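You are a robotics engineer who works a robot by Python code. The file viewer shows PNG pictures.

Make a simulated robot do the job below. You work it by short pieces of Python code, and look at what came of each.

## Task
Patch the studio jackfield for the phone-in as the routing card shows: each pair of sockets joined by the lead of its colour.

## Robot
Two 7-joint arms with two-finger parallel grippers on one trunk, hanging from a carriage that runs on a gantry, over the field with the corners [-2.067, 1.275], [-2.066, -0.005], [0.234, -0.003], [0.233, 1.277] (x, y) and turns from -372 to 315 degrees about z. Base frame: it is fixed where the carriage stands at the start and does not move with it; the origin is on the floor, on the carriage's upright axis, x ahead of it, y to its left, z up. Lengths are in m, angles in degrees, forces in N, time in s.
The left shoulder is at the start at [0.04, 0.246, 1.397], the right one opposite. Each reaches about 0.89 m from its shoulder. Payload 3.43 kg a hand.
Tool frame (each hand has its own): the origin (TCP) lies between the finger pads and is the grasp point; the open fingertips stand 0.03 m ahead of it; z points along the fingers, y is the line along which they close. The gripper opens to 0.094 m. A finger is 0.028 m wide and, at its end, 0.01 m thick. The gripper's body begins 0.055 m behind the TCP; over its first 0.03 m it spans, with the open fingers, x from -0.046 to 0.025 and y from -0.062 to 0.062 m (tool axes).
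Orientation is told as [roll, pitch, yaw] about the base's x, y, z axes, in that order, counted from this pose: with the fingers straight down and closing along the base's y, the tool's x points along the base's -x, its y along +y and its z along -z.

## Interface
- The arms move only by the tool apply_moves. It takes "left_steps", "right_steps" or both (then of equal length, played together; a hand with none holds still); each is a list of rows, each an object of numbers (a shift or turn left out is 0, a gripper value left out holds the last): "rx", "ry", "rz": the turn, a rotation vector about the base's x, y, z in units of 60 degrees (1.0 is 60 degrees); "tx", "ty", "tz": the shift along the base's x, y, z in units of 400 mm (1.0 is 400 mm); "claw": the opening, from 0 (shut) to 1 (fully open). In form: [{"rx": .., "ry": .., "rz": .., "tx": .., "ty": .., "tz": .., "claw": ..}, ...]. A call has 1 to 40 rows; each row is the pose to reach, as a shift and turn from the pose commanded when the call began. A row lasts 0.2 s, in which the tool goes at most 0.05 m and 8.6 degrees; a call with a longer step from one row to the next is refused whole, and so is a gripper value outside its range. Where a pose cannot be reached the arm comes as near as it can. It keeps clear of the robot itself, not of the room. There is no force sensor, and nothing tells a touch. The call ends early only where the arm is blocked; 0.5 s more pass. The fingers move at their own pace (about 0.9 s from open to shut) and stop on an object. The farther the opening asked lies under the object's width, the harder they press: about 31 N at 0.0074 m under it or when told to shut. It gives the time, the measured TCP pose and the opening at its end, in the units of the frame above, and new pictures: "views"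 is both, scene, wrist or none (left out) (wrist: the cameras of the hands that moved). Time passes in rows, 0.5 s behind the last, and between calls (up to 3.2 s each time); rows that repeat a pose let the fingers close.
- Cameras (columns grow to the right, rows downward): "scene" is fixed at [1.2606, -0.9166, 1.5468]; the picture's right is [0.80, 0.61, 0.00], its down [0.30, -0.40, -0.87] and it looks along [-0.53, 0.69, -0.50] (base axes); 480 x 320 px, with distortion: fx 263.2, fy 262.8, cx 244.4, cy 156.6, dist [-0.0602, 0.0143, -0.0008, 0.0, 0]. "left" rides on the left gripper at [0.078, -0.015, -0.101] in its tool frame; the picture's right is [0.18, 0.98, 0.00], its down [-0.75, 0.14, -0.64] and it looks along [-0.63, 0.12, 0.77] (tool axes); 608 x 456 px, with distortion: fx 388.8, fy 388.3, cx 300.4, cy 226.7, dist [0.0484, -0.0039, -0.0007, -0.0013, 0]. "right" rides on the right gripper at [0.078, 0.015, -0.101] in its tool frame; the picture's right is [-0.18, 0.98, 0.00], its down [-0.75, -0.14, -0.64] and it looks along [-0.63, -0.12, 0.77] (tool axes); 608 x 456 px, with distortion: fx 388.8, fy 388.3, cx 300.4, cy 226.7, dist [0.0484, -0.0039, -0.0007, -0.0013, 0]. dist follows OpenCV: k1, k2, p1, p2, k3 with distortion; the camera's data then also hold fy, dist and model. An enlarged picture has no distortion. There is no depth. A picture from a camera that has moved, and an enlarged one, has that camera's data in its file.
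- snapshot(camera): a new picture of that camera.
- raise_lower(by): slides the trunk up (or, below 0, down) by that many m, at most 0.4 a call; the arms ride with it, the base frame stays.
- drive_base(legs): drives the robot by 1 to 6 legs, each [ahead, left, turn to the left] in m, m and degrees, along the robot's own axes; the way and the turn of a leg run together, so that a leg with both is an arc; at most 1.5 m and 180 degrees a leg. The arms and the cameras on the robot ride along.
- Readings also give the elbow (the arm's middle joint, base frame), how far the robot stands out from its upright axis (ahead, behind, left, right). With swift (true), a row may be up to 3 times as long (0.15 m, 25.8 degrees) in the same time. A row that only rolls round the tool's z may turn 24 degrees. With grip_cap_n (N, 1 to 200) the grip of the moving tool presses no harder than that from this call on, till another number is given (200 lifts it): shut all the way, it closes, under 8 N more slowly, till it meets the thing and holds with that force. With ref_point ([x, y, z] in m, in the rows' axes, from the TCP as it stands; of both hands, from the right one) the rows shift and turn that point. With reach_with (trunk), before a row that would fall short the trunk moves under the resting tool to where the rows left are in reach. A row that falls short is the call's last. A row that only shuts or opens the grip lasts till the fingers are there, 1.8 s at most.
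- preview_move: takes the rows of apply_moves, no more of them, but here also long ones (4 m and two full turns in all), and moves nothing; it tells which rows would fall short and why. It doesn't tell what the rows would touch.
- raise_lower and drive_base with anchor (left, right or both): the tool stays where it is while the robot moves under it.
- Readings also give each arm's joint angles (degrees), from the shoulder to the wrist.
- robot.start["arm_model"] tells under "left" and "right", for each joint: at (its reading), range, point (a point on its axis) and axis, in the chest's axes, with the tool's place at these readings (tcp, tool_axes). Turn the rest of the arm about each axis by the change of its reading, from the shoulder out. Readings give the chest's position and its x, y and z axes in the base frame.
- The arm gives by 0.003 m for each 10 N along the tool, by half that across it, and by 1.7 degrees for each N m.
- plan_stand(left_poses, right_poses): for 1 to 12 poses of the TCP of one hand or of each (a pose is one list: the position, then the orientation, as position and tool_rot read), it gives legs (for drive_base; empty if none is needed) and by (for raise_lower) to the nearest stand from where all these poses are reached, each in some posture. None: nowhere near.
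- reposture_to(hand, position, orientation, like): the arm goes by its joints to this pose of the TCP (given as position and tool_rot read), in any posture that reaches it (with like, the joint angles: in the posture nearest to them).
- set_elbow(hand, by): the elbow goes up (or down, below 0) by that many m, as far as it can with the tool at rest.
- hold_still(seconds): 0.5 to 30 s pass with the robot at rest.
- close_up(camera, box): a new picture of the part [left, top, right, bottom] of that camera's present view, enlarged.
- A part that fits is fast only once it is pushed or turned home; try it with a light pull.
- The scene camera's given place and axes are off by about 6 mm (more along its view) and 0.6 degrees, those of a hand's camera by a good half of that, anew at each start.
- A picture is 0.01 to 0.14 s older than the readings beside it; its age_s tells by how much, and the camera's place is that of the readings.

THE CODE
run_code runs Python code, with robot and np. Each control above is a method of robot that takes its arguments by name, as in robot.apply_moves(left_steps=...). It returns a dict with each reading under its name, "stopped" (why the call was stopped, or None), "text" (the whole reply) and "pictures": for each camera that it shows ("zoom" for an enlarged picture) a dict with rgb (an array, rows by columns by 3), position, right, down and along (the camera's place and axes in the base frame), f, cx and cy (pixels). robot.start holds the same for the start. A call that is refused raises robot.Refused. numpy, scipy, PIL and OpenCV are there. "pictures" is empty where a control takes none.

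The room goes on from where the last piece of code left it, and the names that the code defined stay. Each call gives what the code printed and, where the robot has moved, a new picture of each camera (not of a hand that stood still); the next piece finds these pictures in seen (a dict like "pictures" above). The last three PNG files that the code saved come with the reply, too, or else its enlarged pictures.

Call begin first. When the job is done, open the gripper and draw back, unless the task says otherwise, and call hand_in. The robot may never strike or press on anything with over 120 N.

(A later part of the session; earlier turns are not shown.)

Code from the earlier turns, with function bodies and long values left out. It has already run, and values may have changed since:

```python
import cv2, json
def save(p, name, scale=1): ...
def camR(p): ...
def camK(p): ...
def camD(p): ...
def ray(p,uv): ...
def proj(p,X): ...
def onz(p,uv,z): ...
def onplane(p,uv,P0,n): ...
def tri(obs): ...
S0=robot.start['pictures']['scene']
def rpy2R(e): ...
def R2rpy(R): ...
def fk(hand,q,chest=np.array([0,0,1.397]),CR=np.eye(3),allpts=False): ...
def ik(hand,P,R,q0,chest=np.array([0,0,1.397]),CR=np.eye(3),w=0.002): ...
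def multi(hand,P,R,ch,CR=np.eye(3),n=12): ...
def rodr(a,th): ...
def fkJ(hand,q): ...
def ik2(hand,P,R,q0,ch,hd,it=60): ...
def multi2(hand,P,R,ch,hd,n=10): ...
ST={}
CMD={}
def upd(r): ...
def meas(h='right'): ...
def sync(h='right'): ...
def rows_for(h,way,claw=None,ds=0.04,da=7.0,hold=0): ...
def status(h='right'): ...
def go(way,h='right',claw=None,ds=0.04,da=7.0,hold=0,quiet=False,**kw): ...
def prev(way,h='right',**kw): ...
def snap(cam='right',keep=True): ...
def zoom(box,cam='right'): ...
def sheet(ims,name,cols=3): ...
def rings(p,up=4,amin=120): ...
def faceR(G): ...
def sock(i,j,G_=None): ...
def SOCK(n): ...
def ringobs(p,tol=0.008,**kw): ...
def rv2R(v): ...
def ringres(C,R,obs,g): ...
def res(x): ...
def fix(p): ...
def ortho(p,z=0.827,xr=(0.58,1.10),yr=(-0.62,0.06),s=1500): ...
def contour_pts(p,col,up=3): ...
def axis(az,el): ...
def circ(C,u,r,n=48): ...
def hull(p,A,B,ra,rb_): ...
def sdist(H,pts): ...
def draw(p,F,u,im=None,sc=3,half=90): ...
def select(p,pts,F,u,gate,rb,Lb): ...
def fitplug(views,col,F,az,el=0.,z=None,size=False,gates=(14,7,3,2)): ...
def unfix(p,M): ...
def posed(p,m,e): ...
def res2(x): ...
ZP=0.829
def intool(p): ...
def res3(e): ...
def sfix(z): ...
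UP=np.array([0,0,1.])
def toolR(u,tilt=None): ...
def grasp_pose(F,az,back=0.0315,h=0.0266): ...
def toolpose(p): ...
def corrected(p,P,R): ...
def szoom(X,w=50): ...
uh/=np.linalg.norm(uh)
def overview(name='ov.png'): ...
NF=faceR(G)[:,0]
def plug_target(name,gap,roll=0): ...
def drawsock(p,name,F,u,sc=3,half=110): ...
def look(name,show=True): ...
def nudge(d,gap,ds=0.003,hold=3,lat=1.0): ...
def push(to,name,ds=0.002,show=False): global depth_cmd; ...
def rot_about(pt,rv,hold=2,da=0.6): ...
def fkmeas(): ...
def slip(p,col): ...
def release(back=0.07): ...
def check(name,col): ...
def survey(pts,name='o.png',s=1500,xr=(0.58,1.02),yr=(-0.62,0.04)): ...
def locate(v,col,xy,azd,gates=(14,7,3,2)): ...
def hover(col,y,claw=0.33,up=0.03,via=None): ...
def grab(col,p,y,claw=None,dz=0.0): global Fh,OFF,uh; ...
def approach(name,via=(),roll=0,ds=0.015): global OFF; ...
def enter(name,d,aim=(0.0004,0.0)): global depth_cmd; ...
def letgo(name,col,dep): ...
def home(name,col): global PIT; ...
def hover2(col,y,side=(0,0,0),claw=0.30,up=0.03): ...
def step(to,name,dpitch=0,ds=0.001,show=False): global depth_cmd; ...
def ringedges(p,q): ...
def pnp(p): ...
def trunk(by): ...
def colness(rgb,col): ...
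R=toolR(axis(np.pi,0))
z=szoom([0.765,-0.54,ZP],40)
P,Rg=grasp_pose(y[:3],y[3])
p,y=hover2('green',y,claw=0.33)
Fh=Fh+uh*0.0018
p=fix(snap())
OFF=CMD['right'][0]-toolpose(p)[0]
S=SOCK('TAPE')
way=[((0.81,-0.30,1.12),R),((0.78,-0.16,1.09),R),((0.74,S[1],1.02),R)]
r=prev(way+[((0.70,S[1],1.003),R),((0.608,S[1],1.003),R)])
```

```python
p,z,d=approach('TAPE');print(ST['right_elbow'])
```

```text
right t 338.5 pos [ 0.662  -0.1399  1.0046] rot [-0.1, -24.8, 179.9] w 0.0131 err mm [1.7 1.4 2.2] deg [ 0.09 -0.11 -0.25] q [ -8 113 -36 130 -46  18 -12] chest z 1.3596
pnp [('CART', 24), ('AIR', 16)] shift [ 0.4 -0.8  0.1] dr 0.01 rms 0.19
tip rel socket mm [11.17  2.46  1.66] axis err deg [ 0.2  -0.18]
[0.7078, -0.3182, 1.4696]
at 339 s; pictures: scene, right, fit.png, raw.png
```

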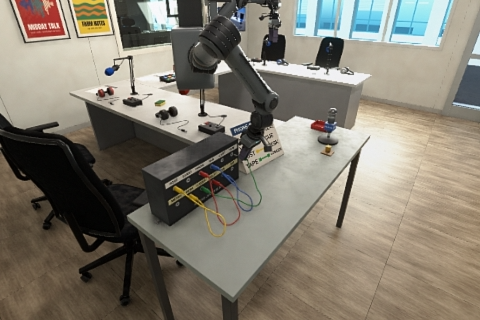

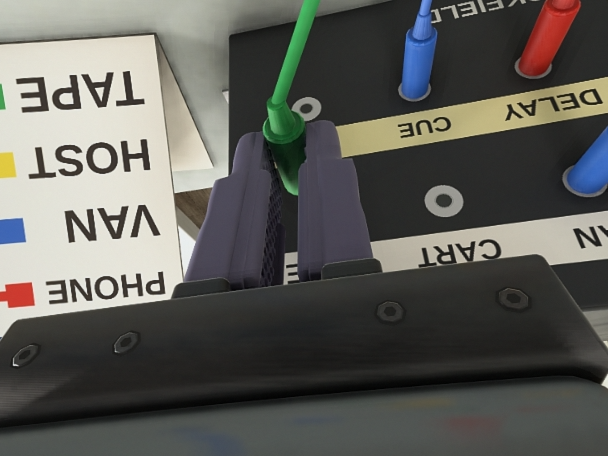

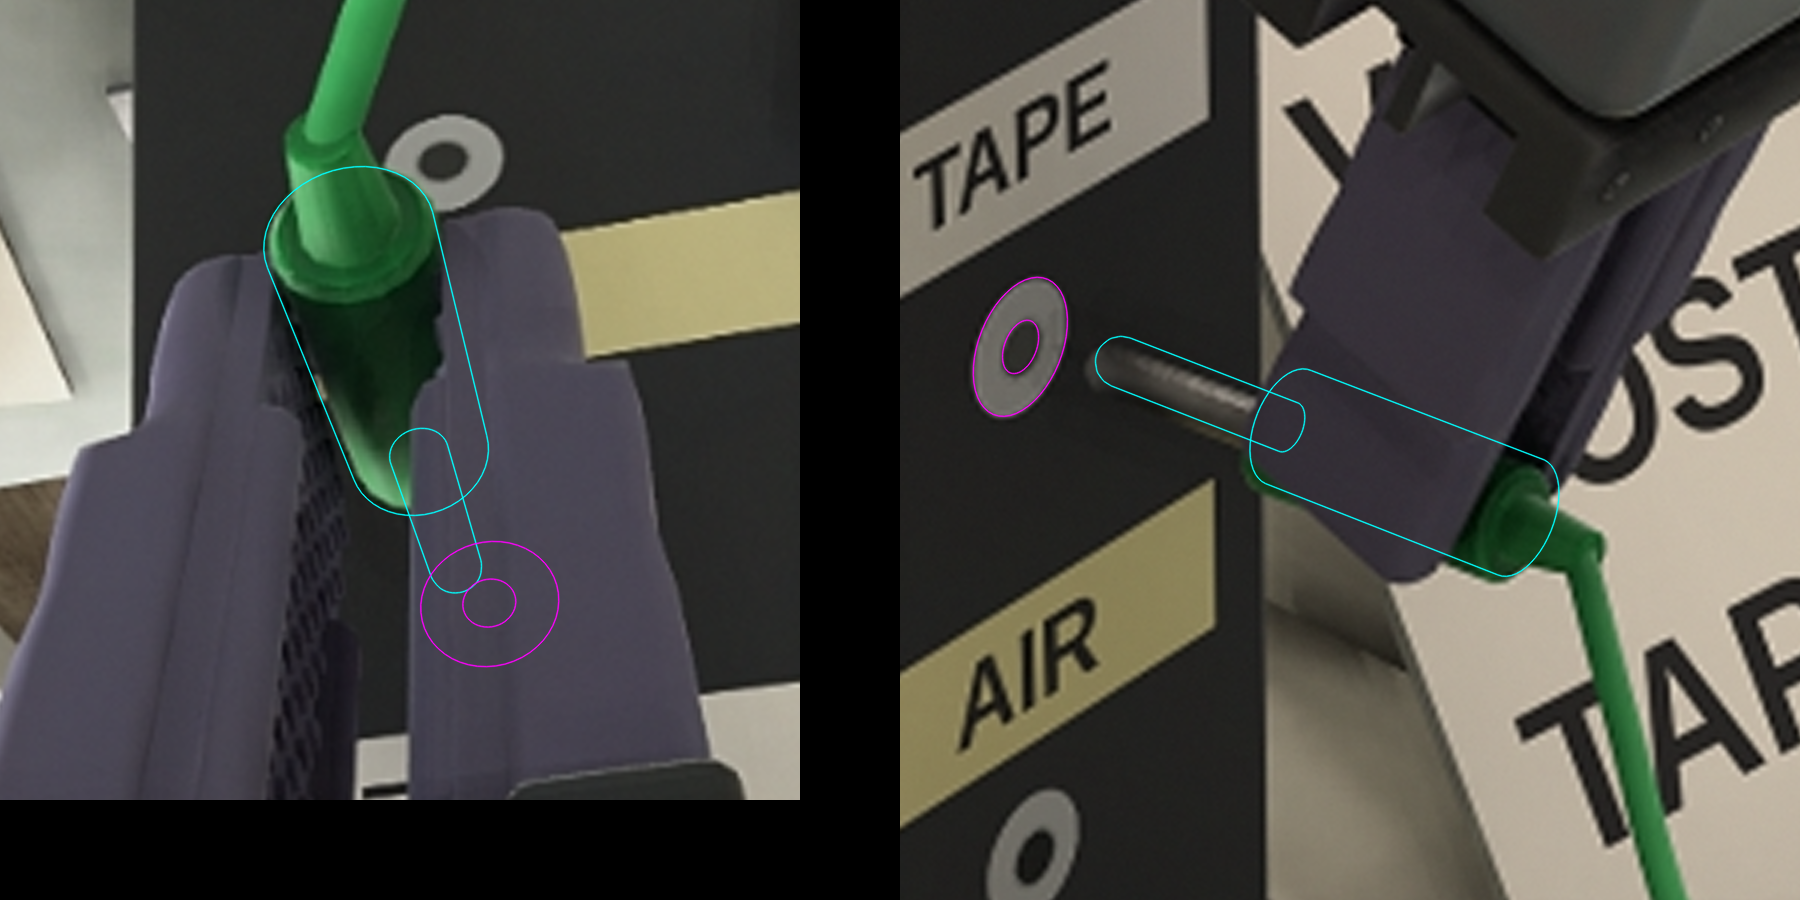

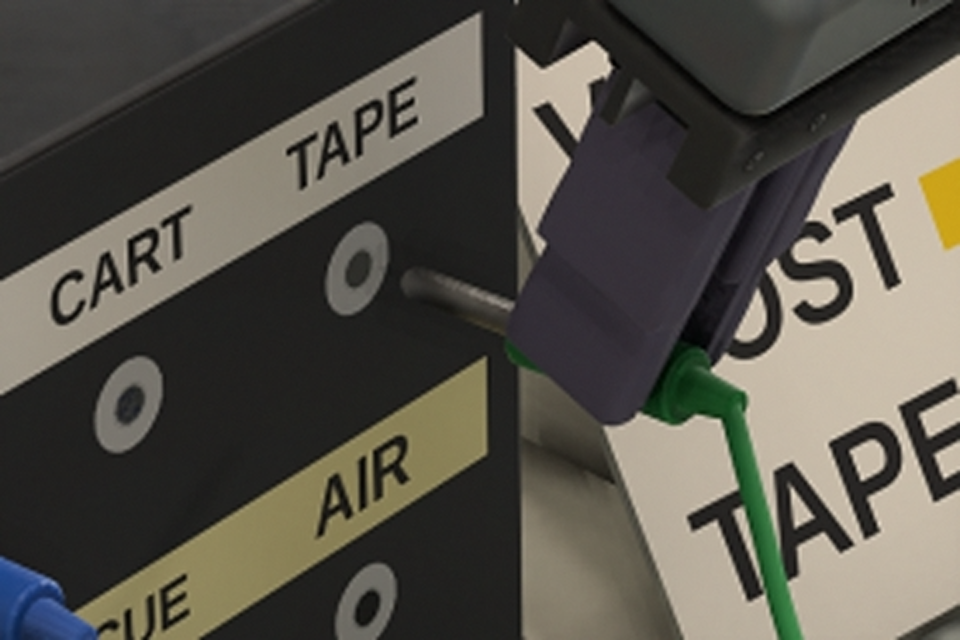

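```python
Pt,Rt=toolpose(p);F0=Pt+Rt@Fh;u0=Rt@uh
ims=[]
for a,b in ((0.001,0.001),(0.0015,0.0015),(0.002,0.002)):
    F=F0+u0*a-UP*b
    zz=dict(z);zz['rgb']=np.clip((z['rgb']/255.)**0.6*255,0,255).astype(np.uint8)
    ims.append(draw(zz,F,u0,sc=3,half=100))
for a,b in ((0.001,0.001),(0.0015,0.0015),(0.002,0.002)):
    F=F0+u0*a-UP*b;ims.append(draw(p,F,u0,sc=5,half=60))
sheet(ims,'fit.png',3)
```

```text
at 339 s; pictures: fit.png
```

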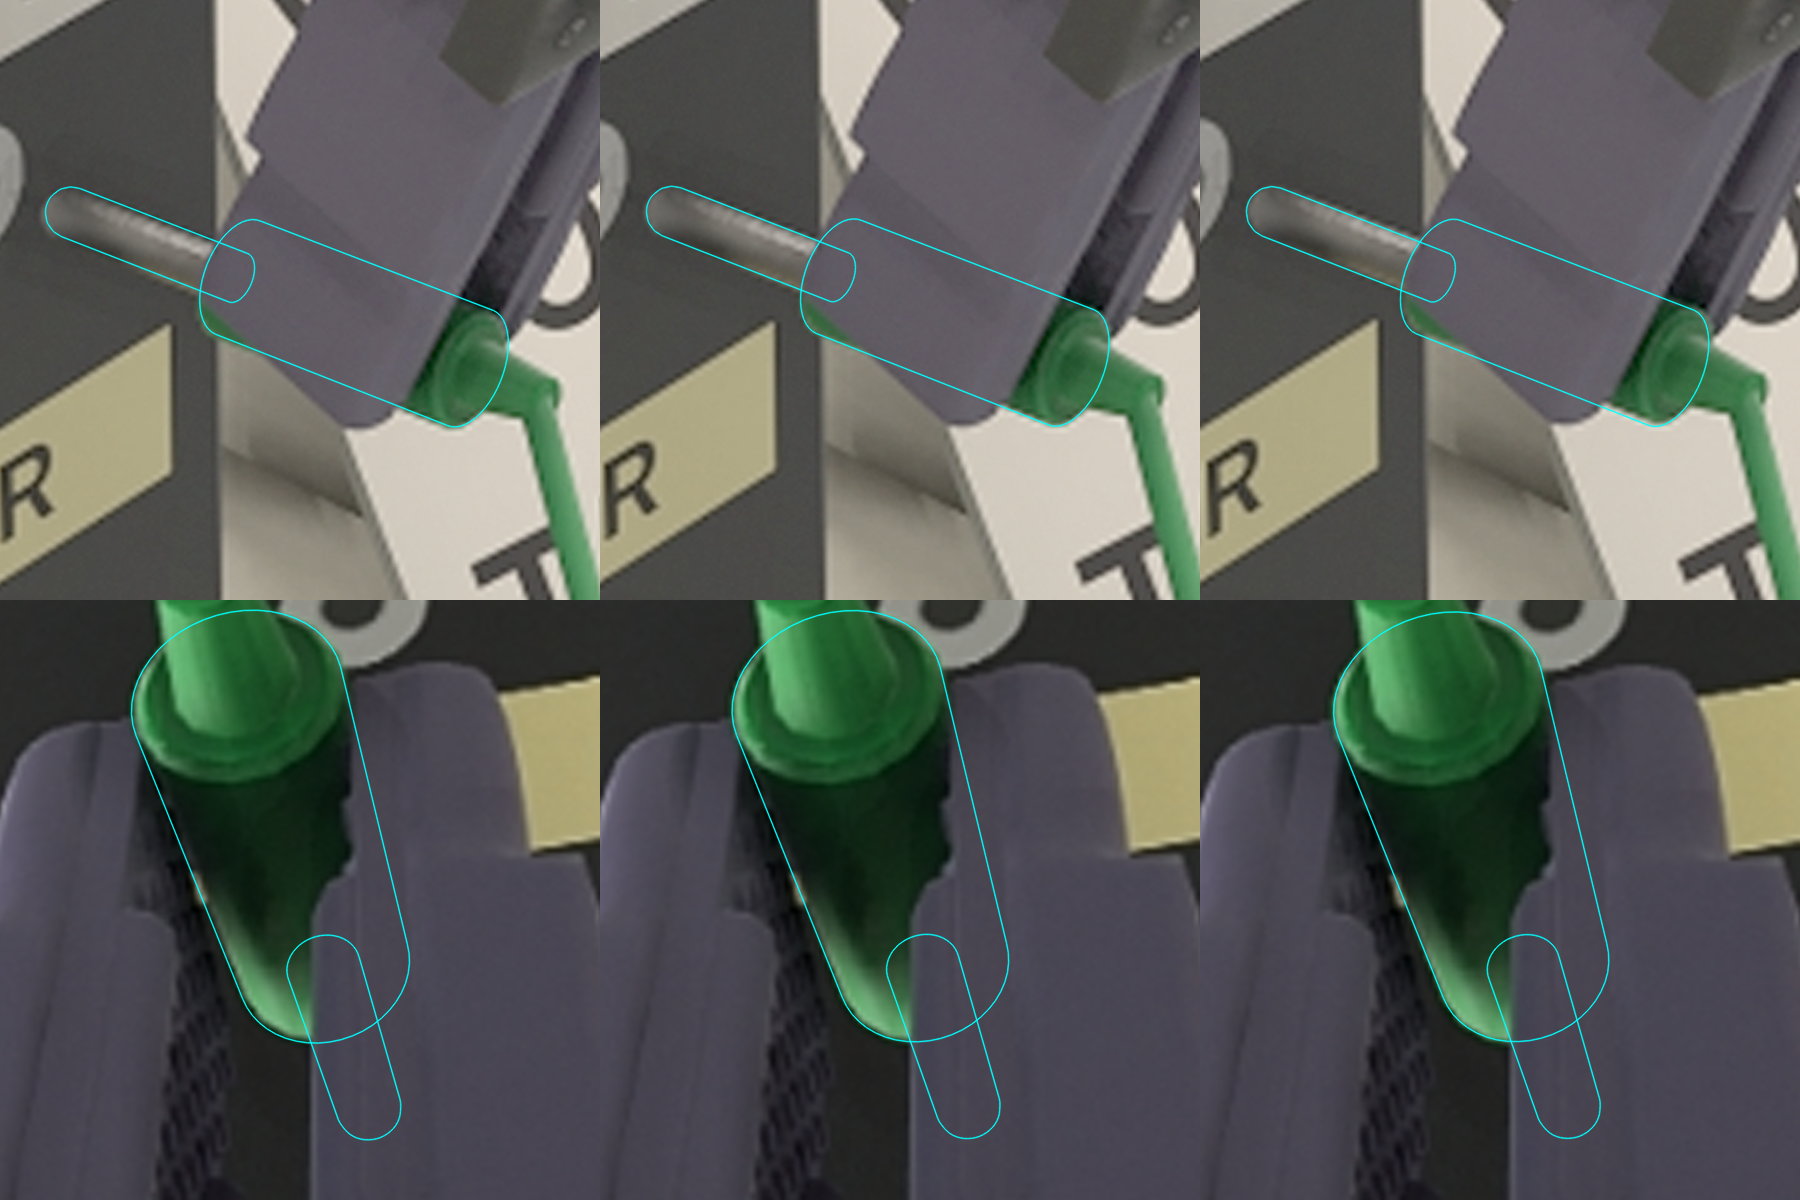

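```python
Fh=Fh+Rt.T@(u0*0.0013-UP*0.0016);print(Fh)
p,z,d=look('TAPE',False)
Pc,Rc=CMD['right'];r=prev([(Pc-NF*0.055,Rc)],ds=0.01)
if 'every row' in r['text']:
    p,z,d=enter('TAPE',d,(0.0003,0.0));print('slip',slip(p,'green'))
```

```text
[-0.0171  0.      0.0389]
pnp [('CART', 24), ('AIR', 16)] shift [ 0.4 -0.8  0.1] dr 0.01 rms 0.19
tip rel socket mm [9.87 2.46 0.05] axis err deg [ 0.2  -0.18]
6 every row is in reach
right t 340.0 pos [ 0.6516 -0.1447  1.0062] rot [-0.2, -24.8, 180.0] w 0.0131 err mm [ 0.1 -1.3  3.9] deg [ 0.18 -0.11 -0.2 ] q [ -7 114 -38 131 -45  16 -12] chest z 1.3596
pnp [('CART', 24), ('AIR', 13)] shift [ 0.  -0.2  0.3] dr 0.01 rms 0.2
tip rel socket mm [ 0.76 -0.92  0.34] axis err deg [ 0.26 -0.17]
right t 341.7 pos [ 0.6447 -0.1426  1.0042] rot [-0.2, -24.9, 179.9] w 0.0131 err mm [2.  0.1 2.1] deg [ 0.18 -0.01 -0.3 ] q [ -7 114 -39 133 -44  15 -11] chest z 1.3596
pnp [('CART', 24), ('AIR', 14)] shift [ 0.2 -0.1  0.2] dr 0.02 rms 0.23
tip rel socket mm [-8.4   0.3  -0.57] axis err deg [ 0.29 -0.04]
slip 0.7565892188413649
at 342 s; pictures: scene, right, fit.png, raw.png
```

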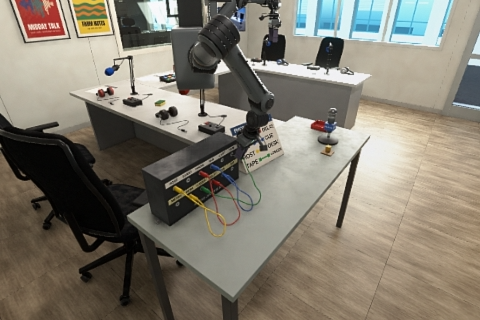

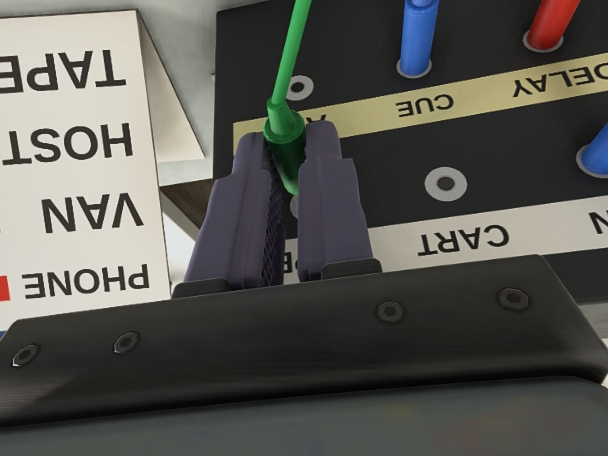

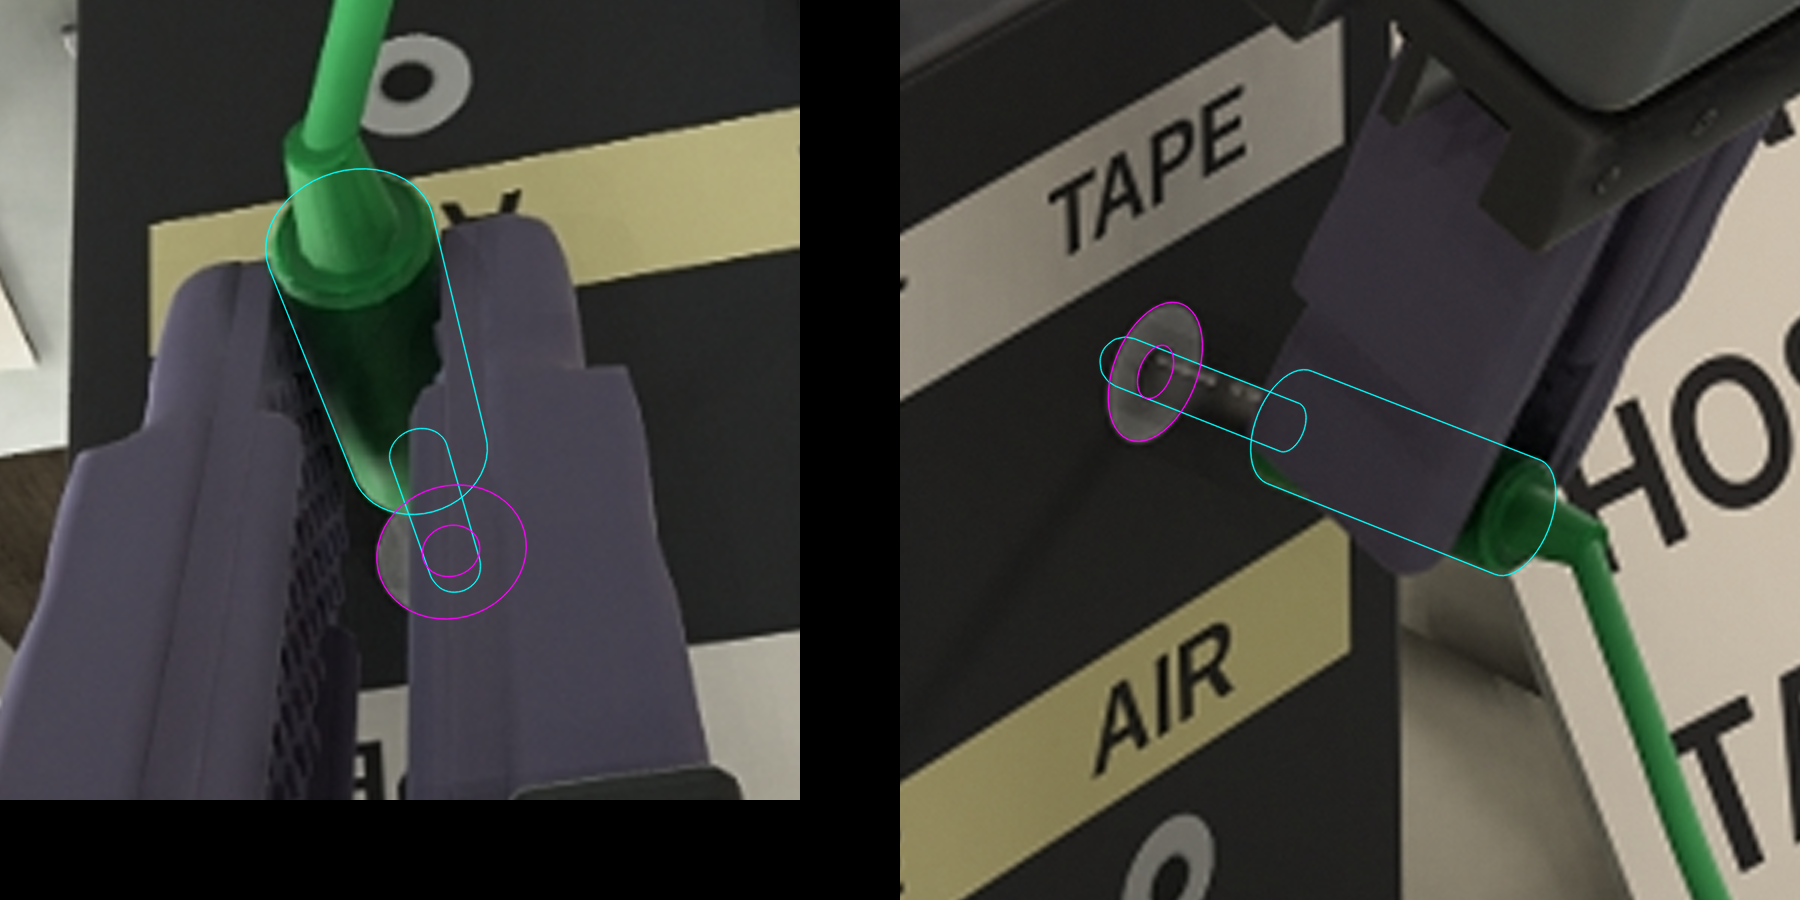

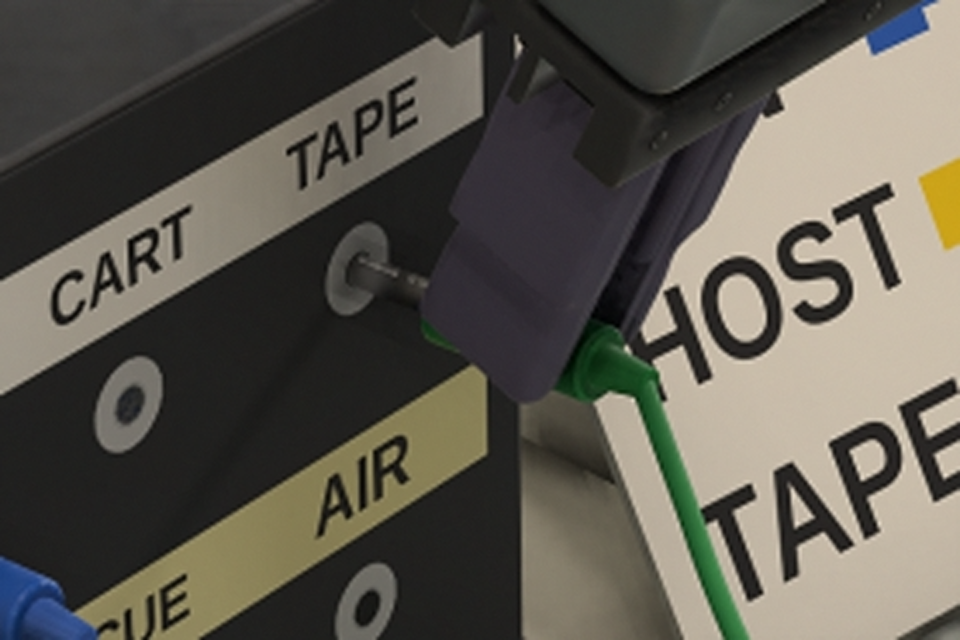

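```python
dep=home('TAPE','green');print(dep)
if dep: letgo('TAPE','green',dep)
```

```text
pnp [('CART', 24), ('AIR', 13)] shift [-1.3 -0.9  0.4] dr 0.01 rms 0.22
tip rel socket mm [-16.61   0.31  -0.39] axis err deg [ 0.05 -0.32]
   commanded depth 17.0 lag mm 0.39 q [ -8 114 -38 134 -43  14 -10]
   slip 0.59
pnp [('CART', 24), ('AIR', 13)] shift [ 0.9 -0.4 -0.5] dr 0.01 rms 0.19
tip rel socket mm [-19.85   0.34  -0.47] axis err deg [ 0.28 -0.03]
   commanded depth 26.0 lag mm 6.15 q [ -8 114 -39 135 -43  13 -10]
   slip 0.56
pnp [('CART', 24), ('AIR', 11)] shift [0.1 0.4 1. ] dr 0.01 rms 0.22
tip rel socket mm [-27.48   0.35  -0.4 ] axis err deg [0.26 0.13]
   commanded depth 33.0 lag mm 5.52 q [ -8 114 -40 136 -42  13  -9]
   slip 0.58
pnp [('CART', 24), ('AIR', 10)] shift [ 0.  -0.4  0. ] dr -0.0 rms 0.19
tip rel socket mm [-30.26   0.36  -0.44] axis err deg [0.26 0.04]
   commanded depth 37.0 lag mm 6.74 q [ -8 114 -40 136 -42  12  -9]
   slip 0.21
pnp [('CART', 24), ('AIR', 11)] shift [ 0.7  0.6 -0.5] dr 0.01 rms 0.21
tip rel socket mm [-30.24   0.24  -0.54] axis err deg [-0.06 -0.01]
   commanded depth 39.5 lag mm 9.26 q [ -8 114 -40 136 -43  12  -9]
   slip 0.27
0.030239670638248745
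pnp [('CART', 24), ('AIR', 12)] shift [ 0.1  0.4 -0.3] dr 0.01 rms 0.2
tip rel socket mm [-30.28   0.25  -0.55] axis err deg [0.21 0.09]
   commanded depth 27.4 lag mm -2.84 q [ -8 114 -40 136 -43  12  -9]
pnp [('CART', 24), ('AIR', 12)] shift [-0.1  0.1  0.5] dr 0.01 rms 0.2
tip rel socket mm [-30.24   0.24  -0.63] axis err deg [ 0.19 -0.24]
   commanded depth 30.5 lag mm 0.3 q [ -8 114 -40 136 -43  12  -9]
right t 353.8 pos [ 0.6783 -0.1451  1.0663] rot [0.2, -24.7, 179.9] w 0.0311 err mm [-1.3 -2.4  1. ] deg [-0.18 -0.21 -0.13] q [ -2 124 -38 132 -45  28 -11] chest z 1.3618
TAPE shoulder stands off the face by mm 0.23 304
at 354 s; pictures: scene, right, fit.png, raw.png, ov.png
```

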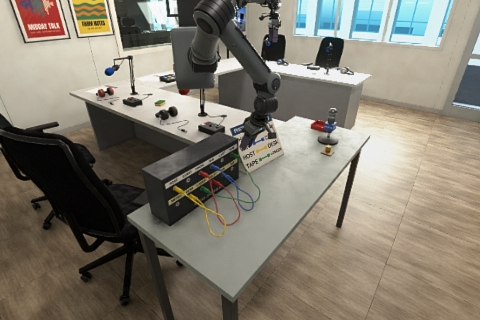

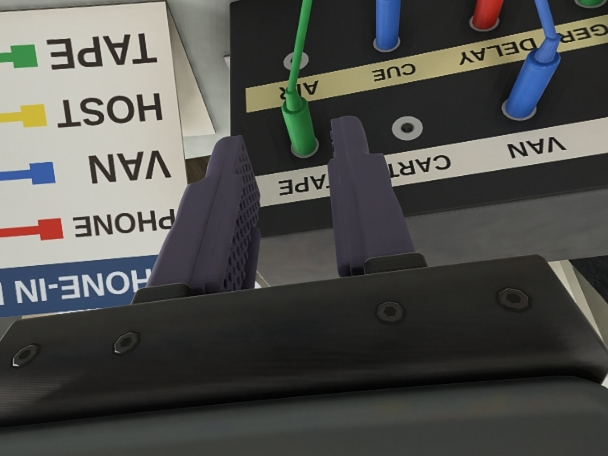

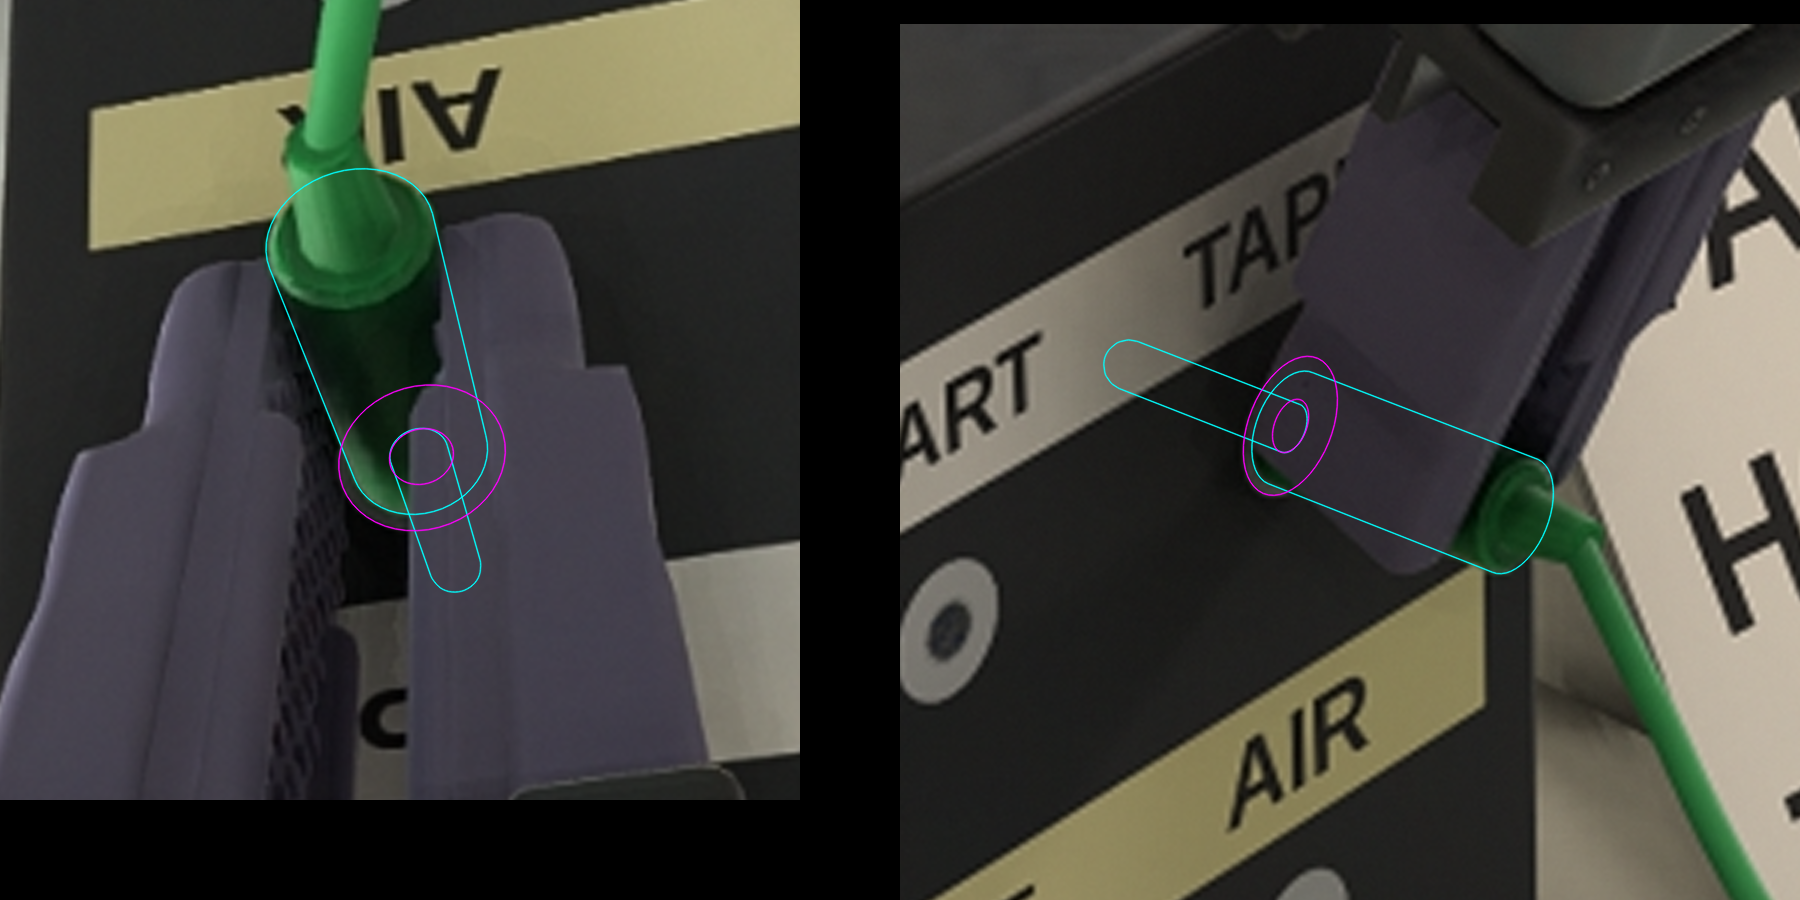

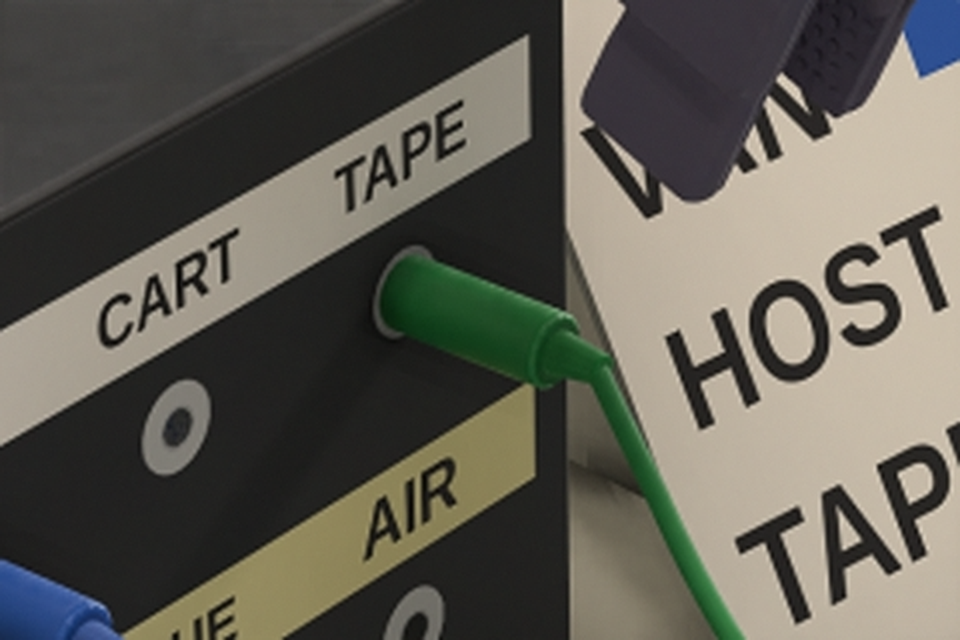

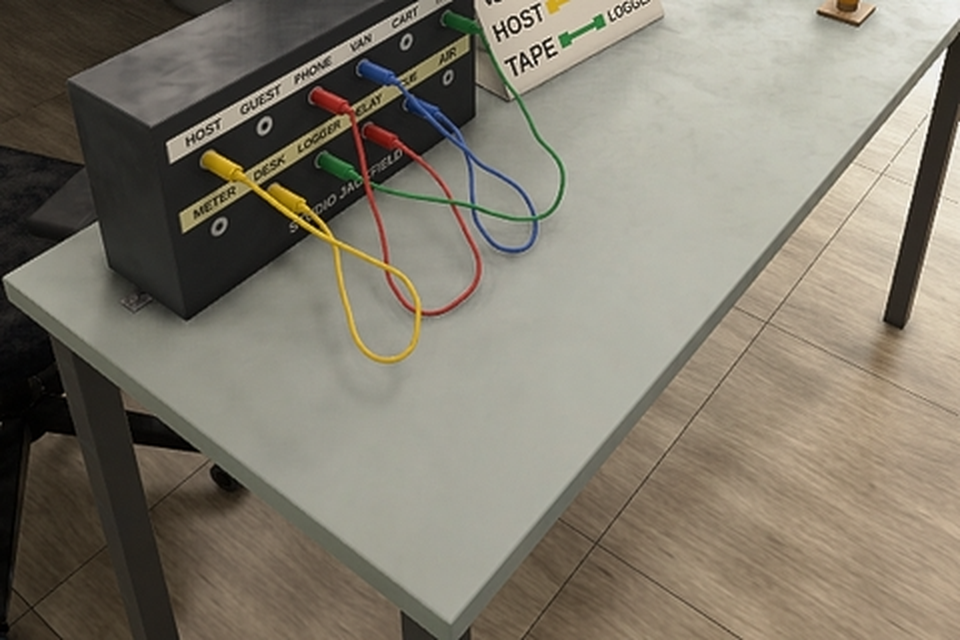

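```python
go([((0.78,-0.22,1.12),R),((0.80,-0.30,1.12),R)],claw=1.0,ds=0.03,hold=2)
v=fix(snap())
go([((0.80,-0.12,1.24),(0,-10,180))],ds=0.03,hold=2)
upd(robot.hold_still(seconds=6))
ims=[]
for n,c in [('HOST','yellow'),('DESK','yellow'),('PHONE','red'),('DELAY','red'),('VAN','blue'),('CUE','blue'),('TAPE','green'),('LOGGER','green')]:
    ims.append(check(n,c))
sheet(ims,'fit.png',4)
save(zoom([140,105,320,245],'scene'),'ov.png',2.5)
s1=snap('scene');df=np.abs(cv2.GaussianBlur(s1['rgb'],(0,0),1).astype(int)-cv2.GaussianBlur(S0['rgb'],(0,0),1)).max(2)
sheet([S0,s1,np.clip(df*3,0,255).astype(np.uint8)[...,None].repeat(3,2),v['rgb'][::-1,::-1]],'raw.png',2)
```

```text
right t 355.9 pos [ 0.798  -0.2999  1.1209] rot [-0.4, -24.8, -180.1] w 0.0937 err mm [-2.   0.1  0.9] deg [ 0.36 -0.2  -0.27] q [ -5 132 -54 104 -44  50 -42] chest z 1.3627
right t 358.0 pos [ 0.7987 -0.1212  1.2426] rot [0.2, -10.4, 179.7] w 0.0937 err mm [-1.3 -1.2  2.6] deg [-0.2   0.4  -0.26] q [ 10 134 -21 119 -65  44 -19] chest z 1.3615
HOST shoulder stands off the face by mm 0.26 360
DESK shoulder stands off the face by mm 0.25 188
PHONE shoulder stands off the face by mm 0.1 299
DELAY shoulder stands off the face by mm 0.31 325
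VAN shoulder stands off the face by mm 0.3 331
CUE shoulder stands off the face by mm 0.35 274
TAPE shoulder stands off the face by mm 0.19 310
LOGGER shoulder stands off the face by mm 0.61 337
at 364 s; pictures: scene, right, fit.png, ov.png, raw.png
```

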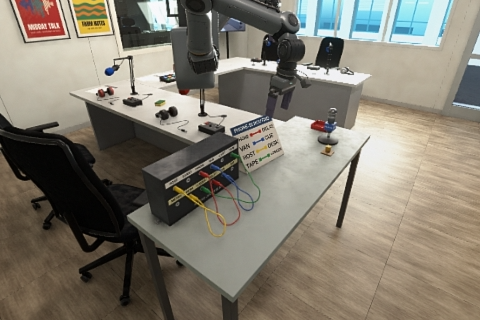

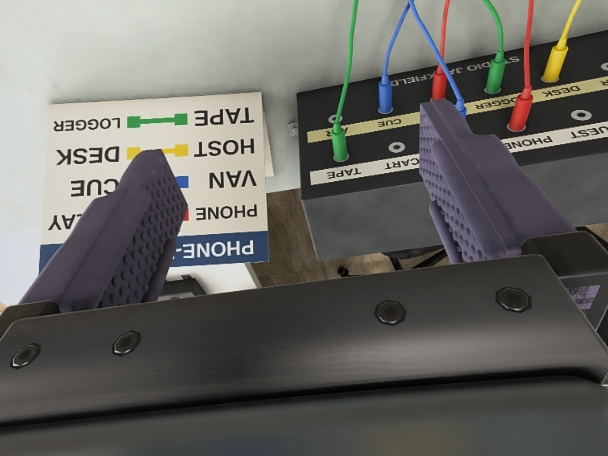

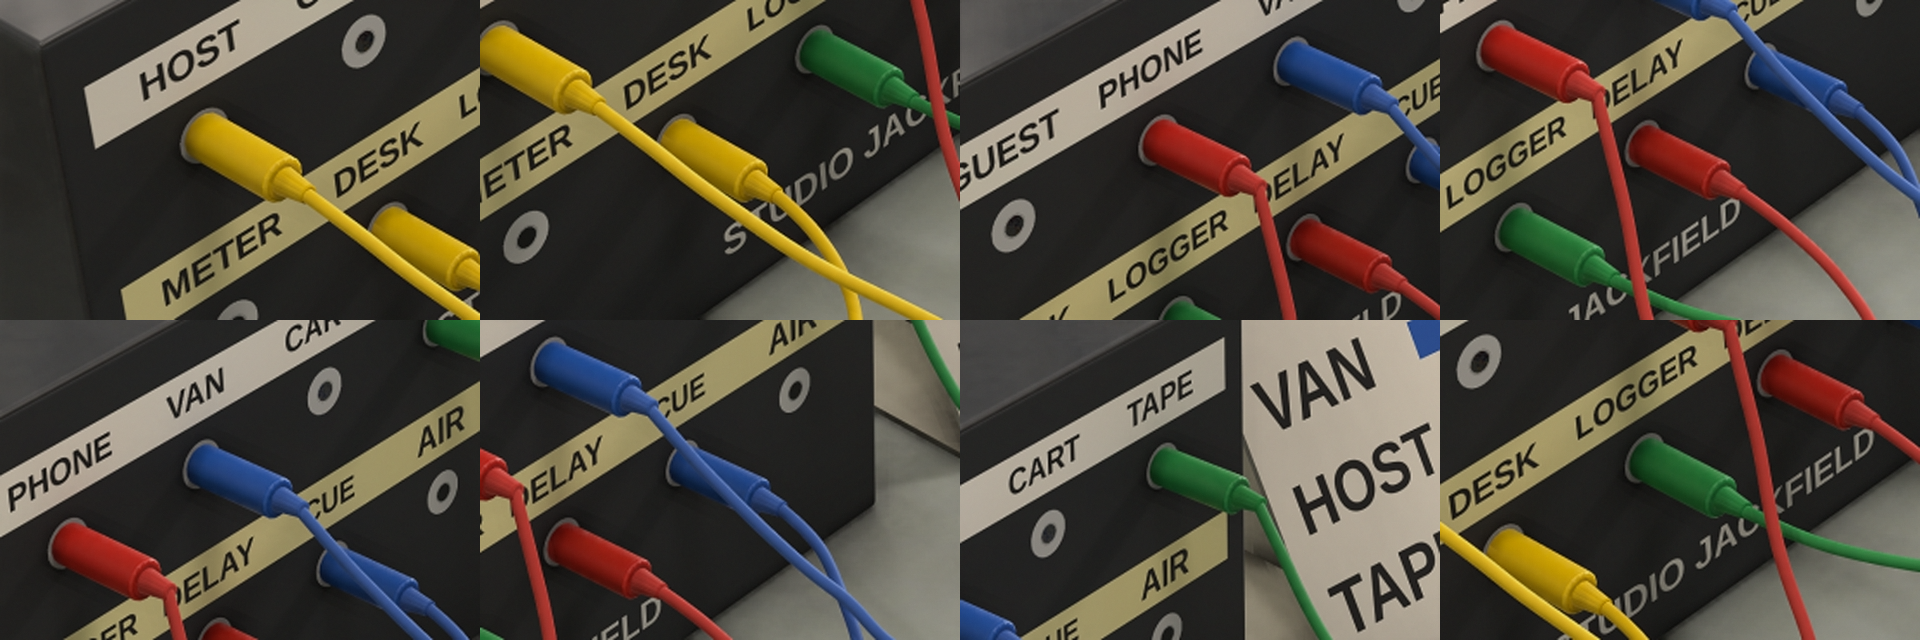

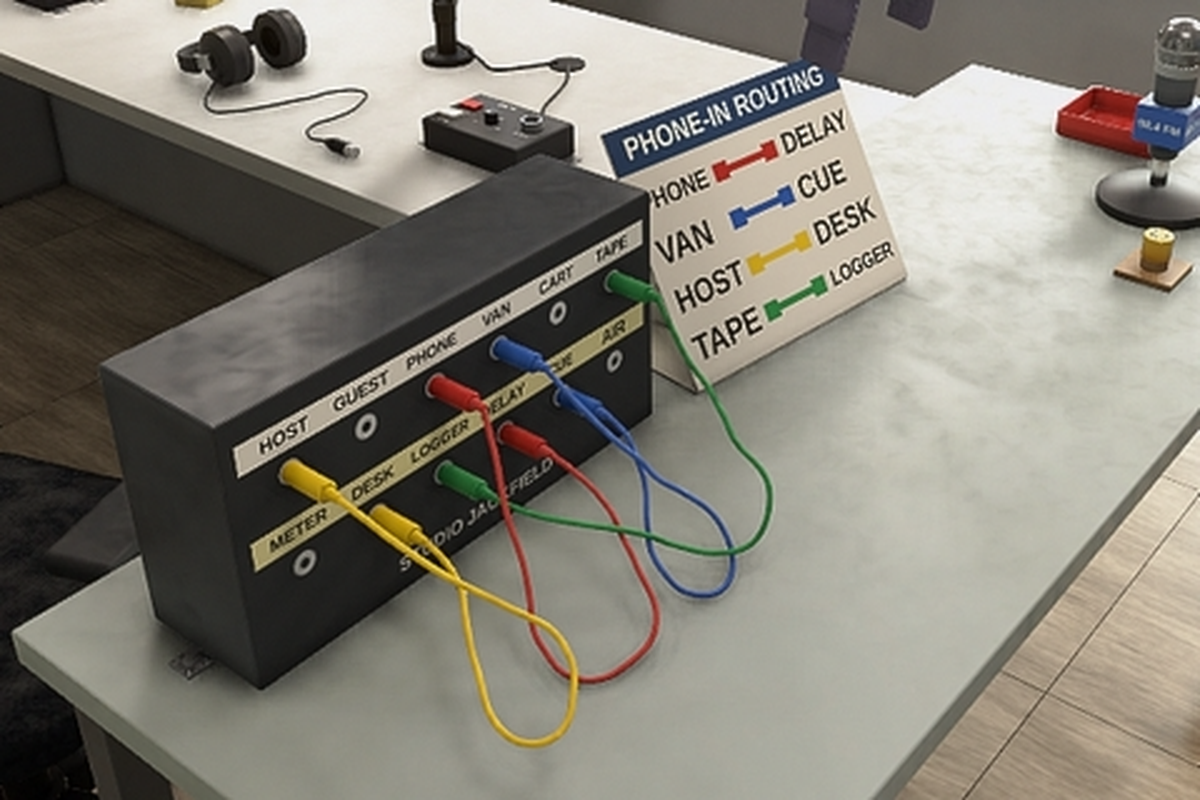

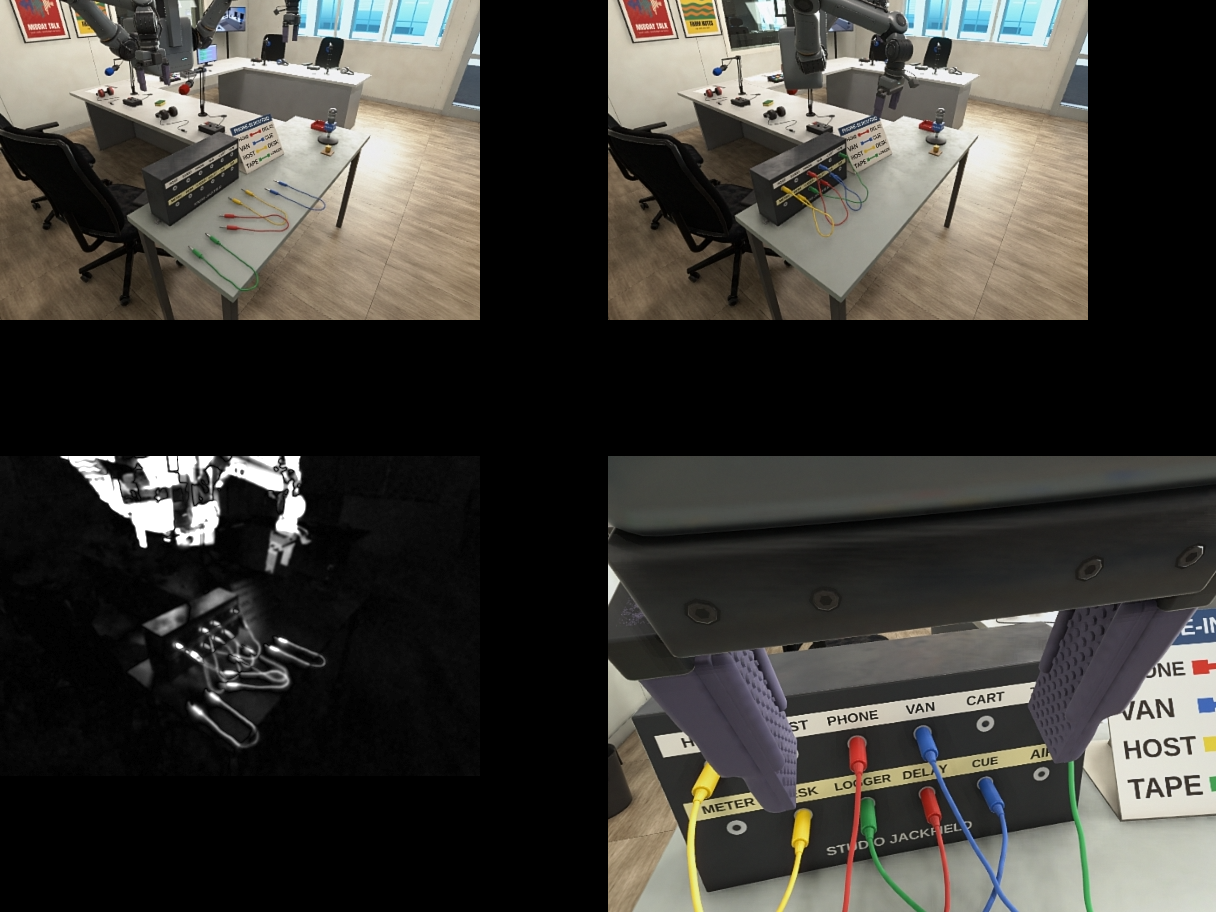

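Request:
hand_in()

```text
Handed in.
```

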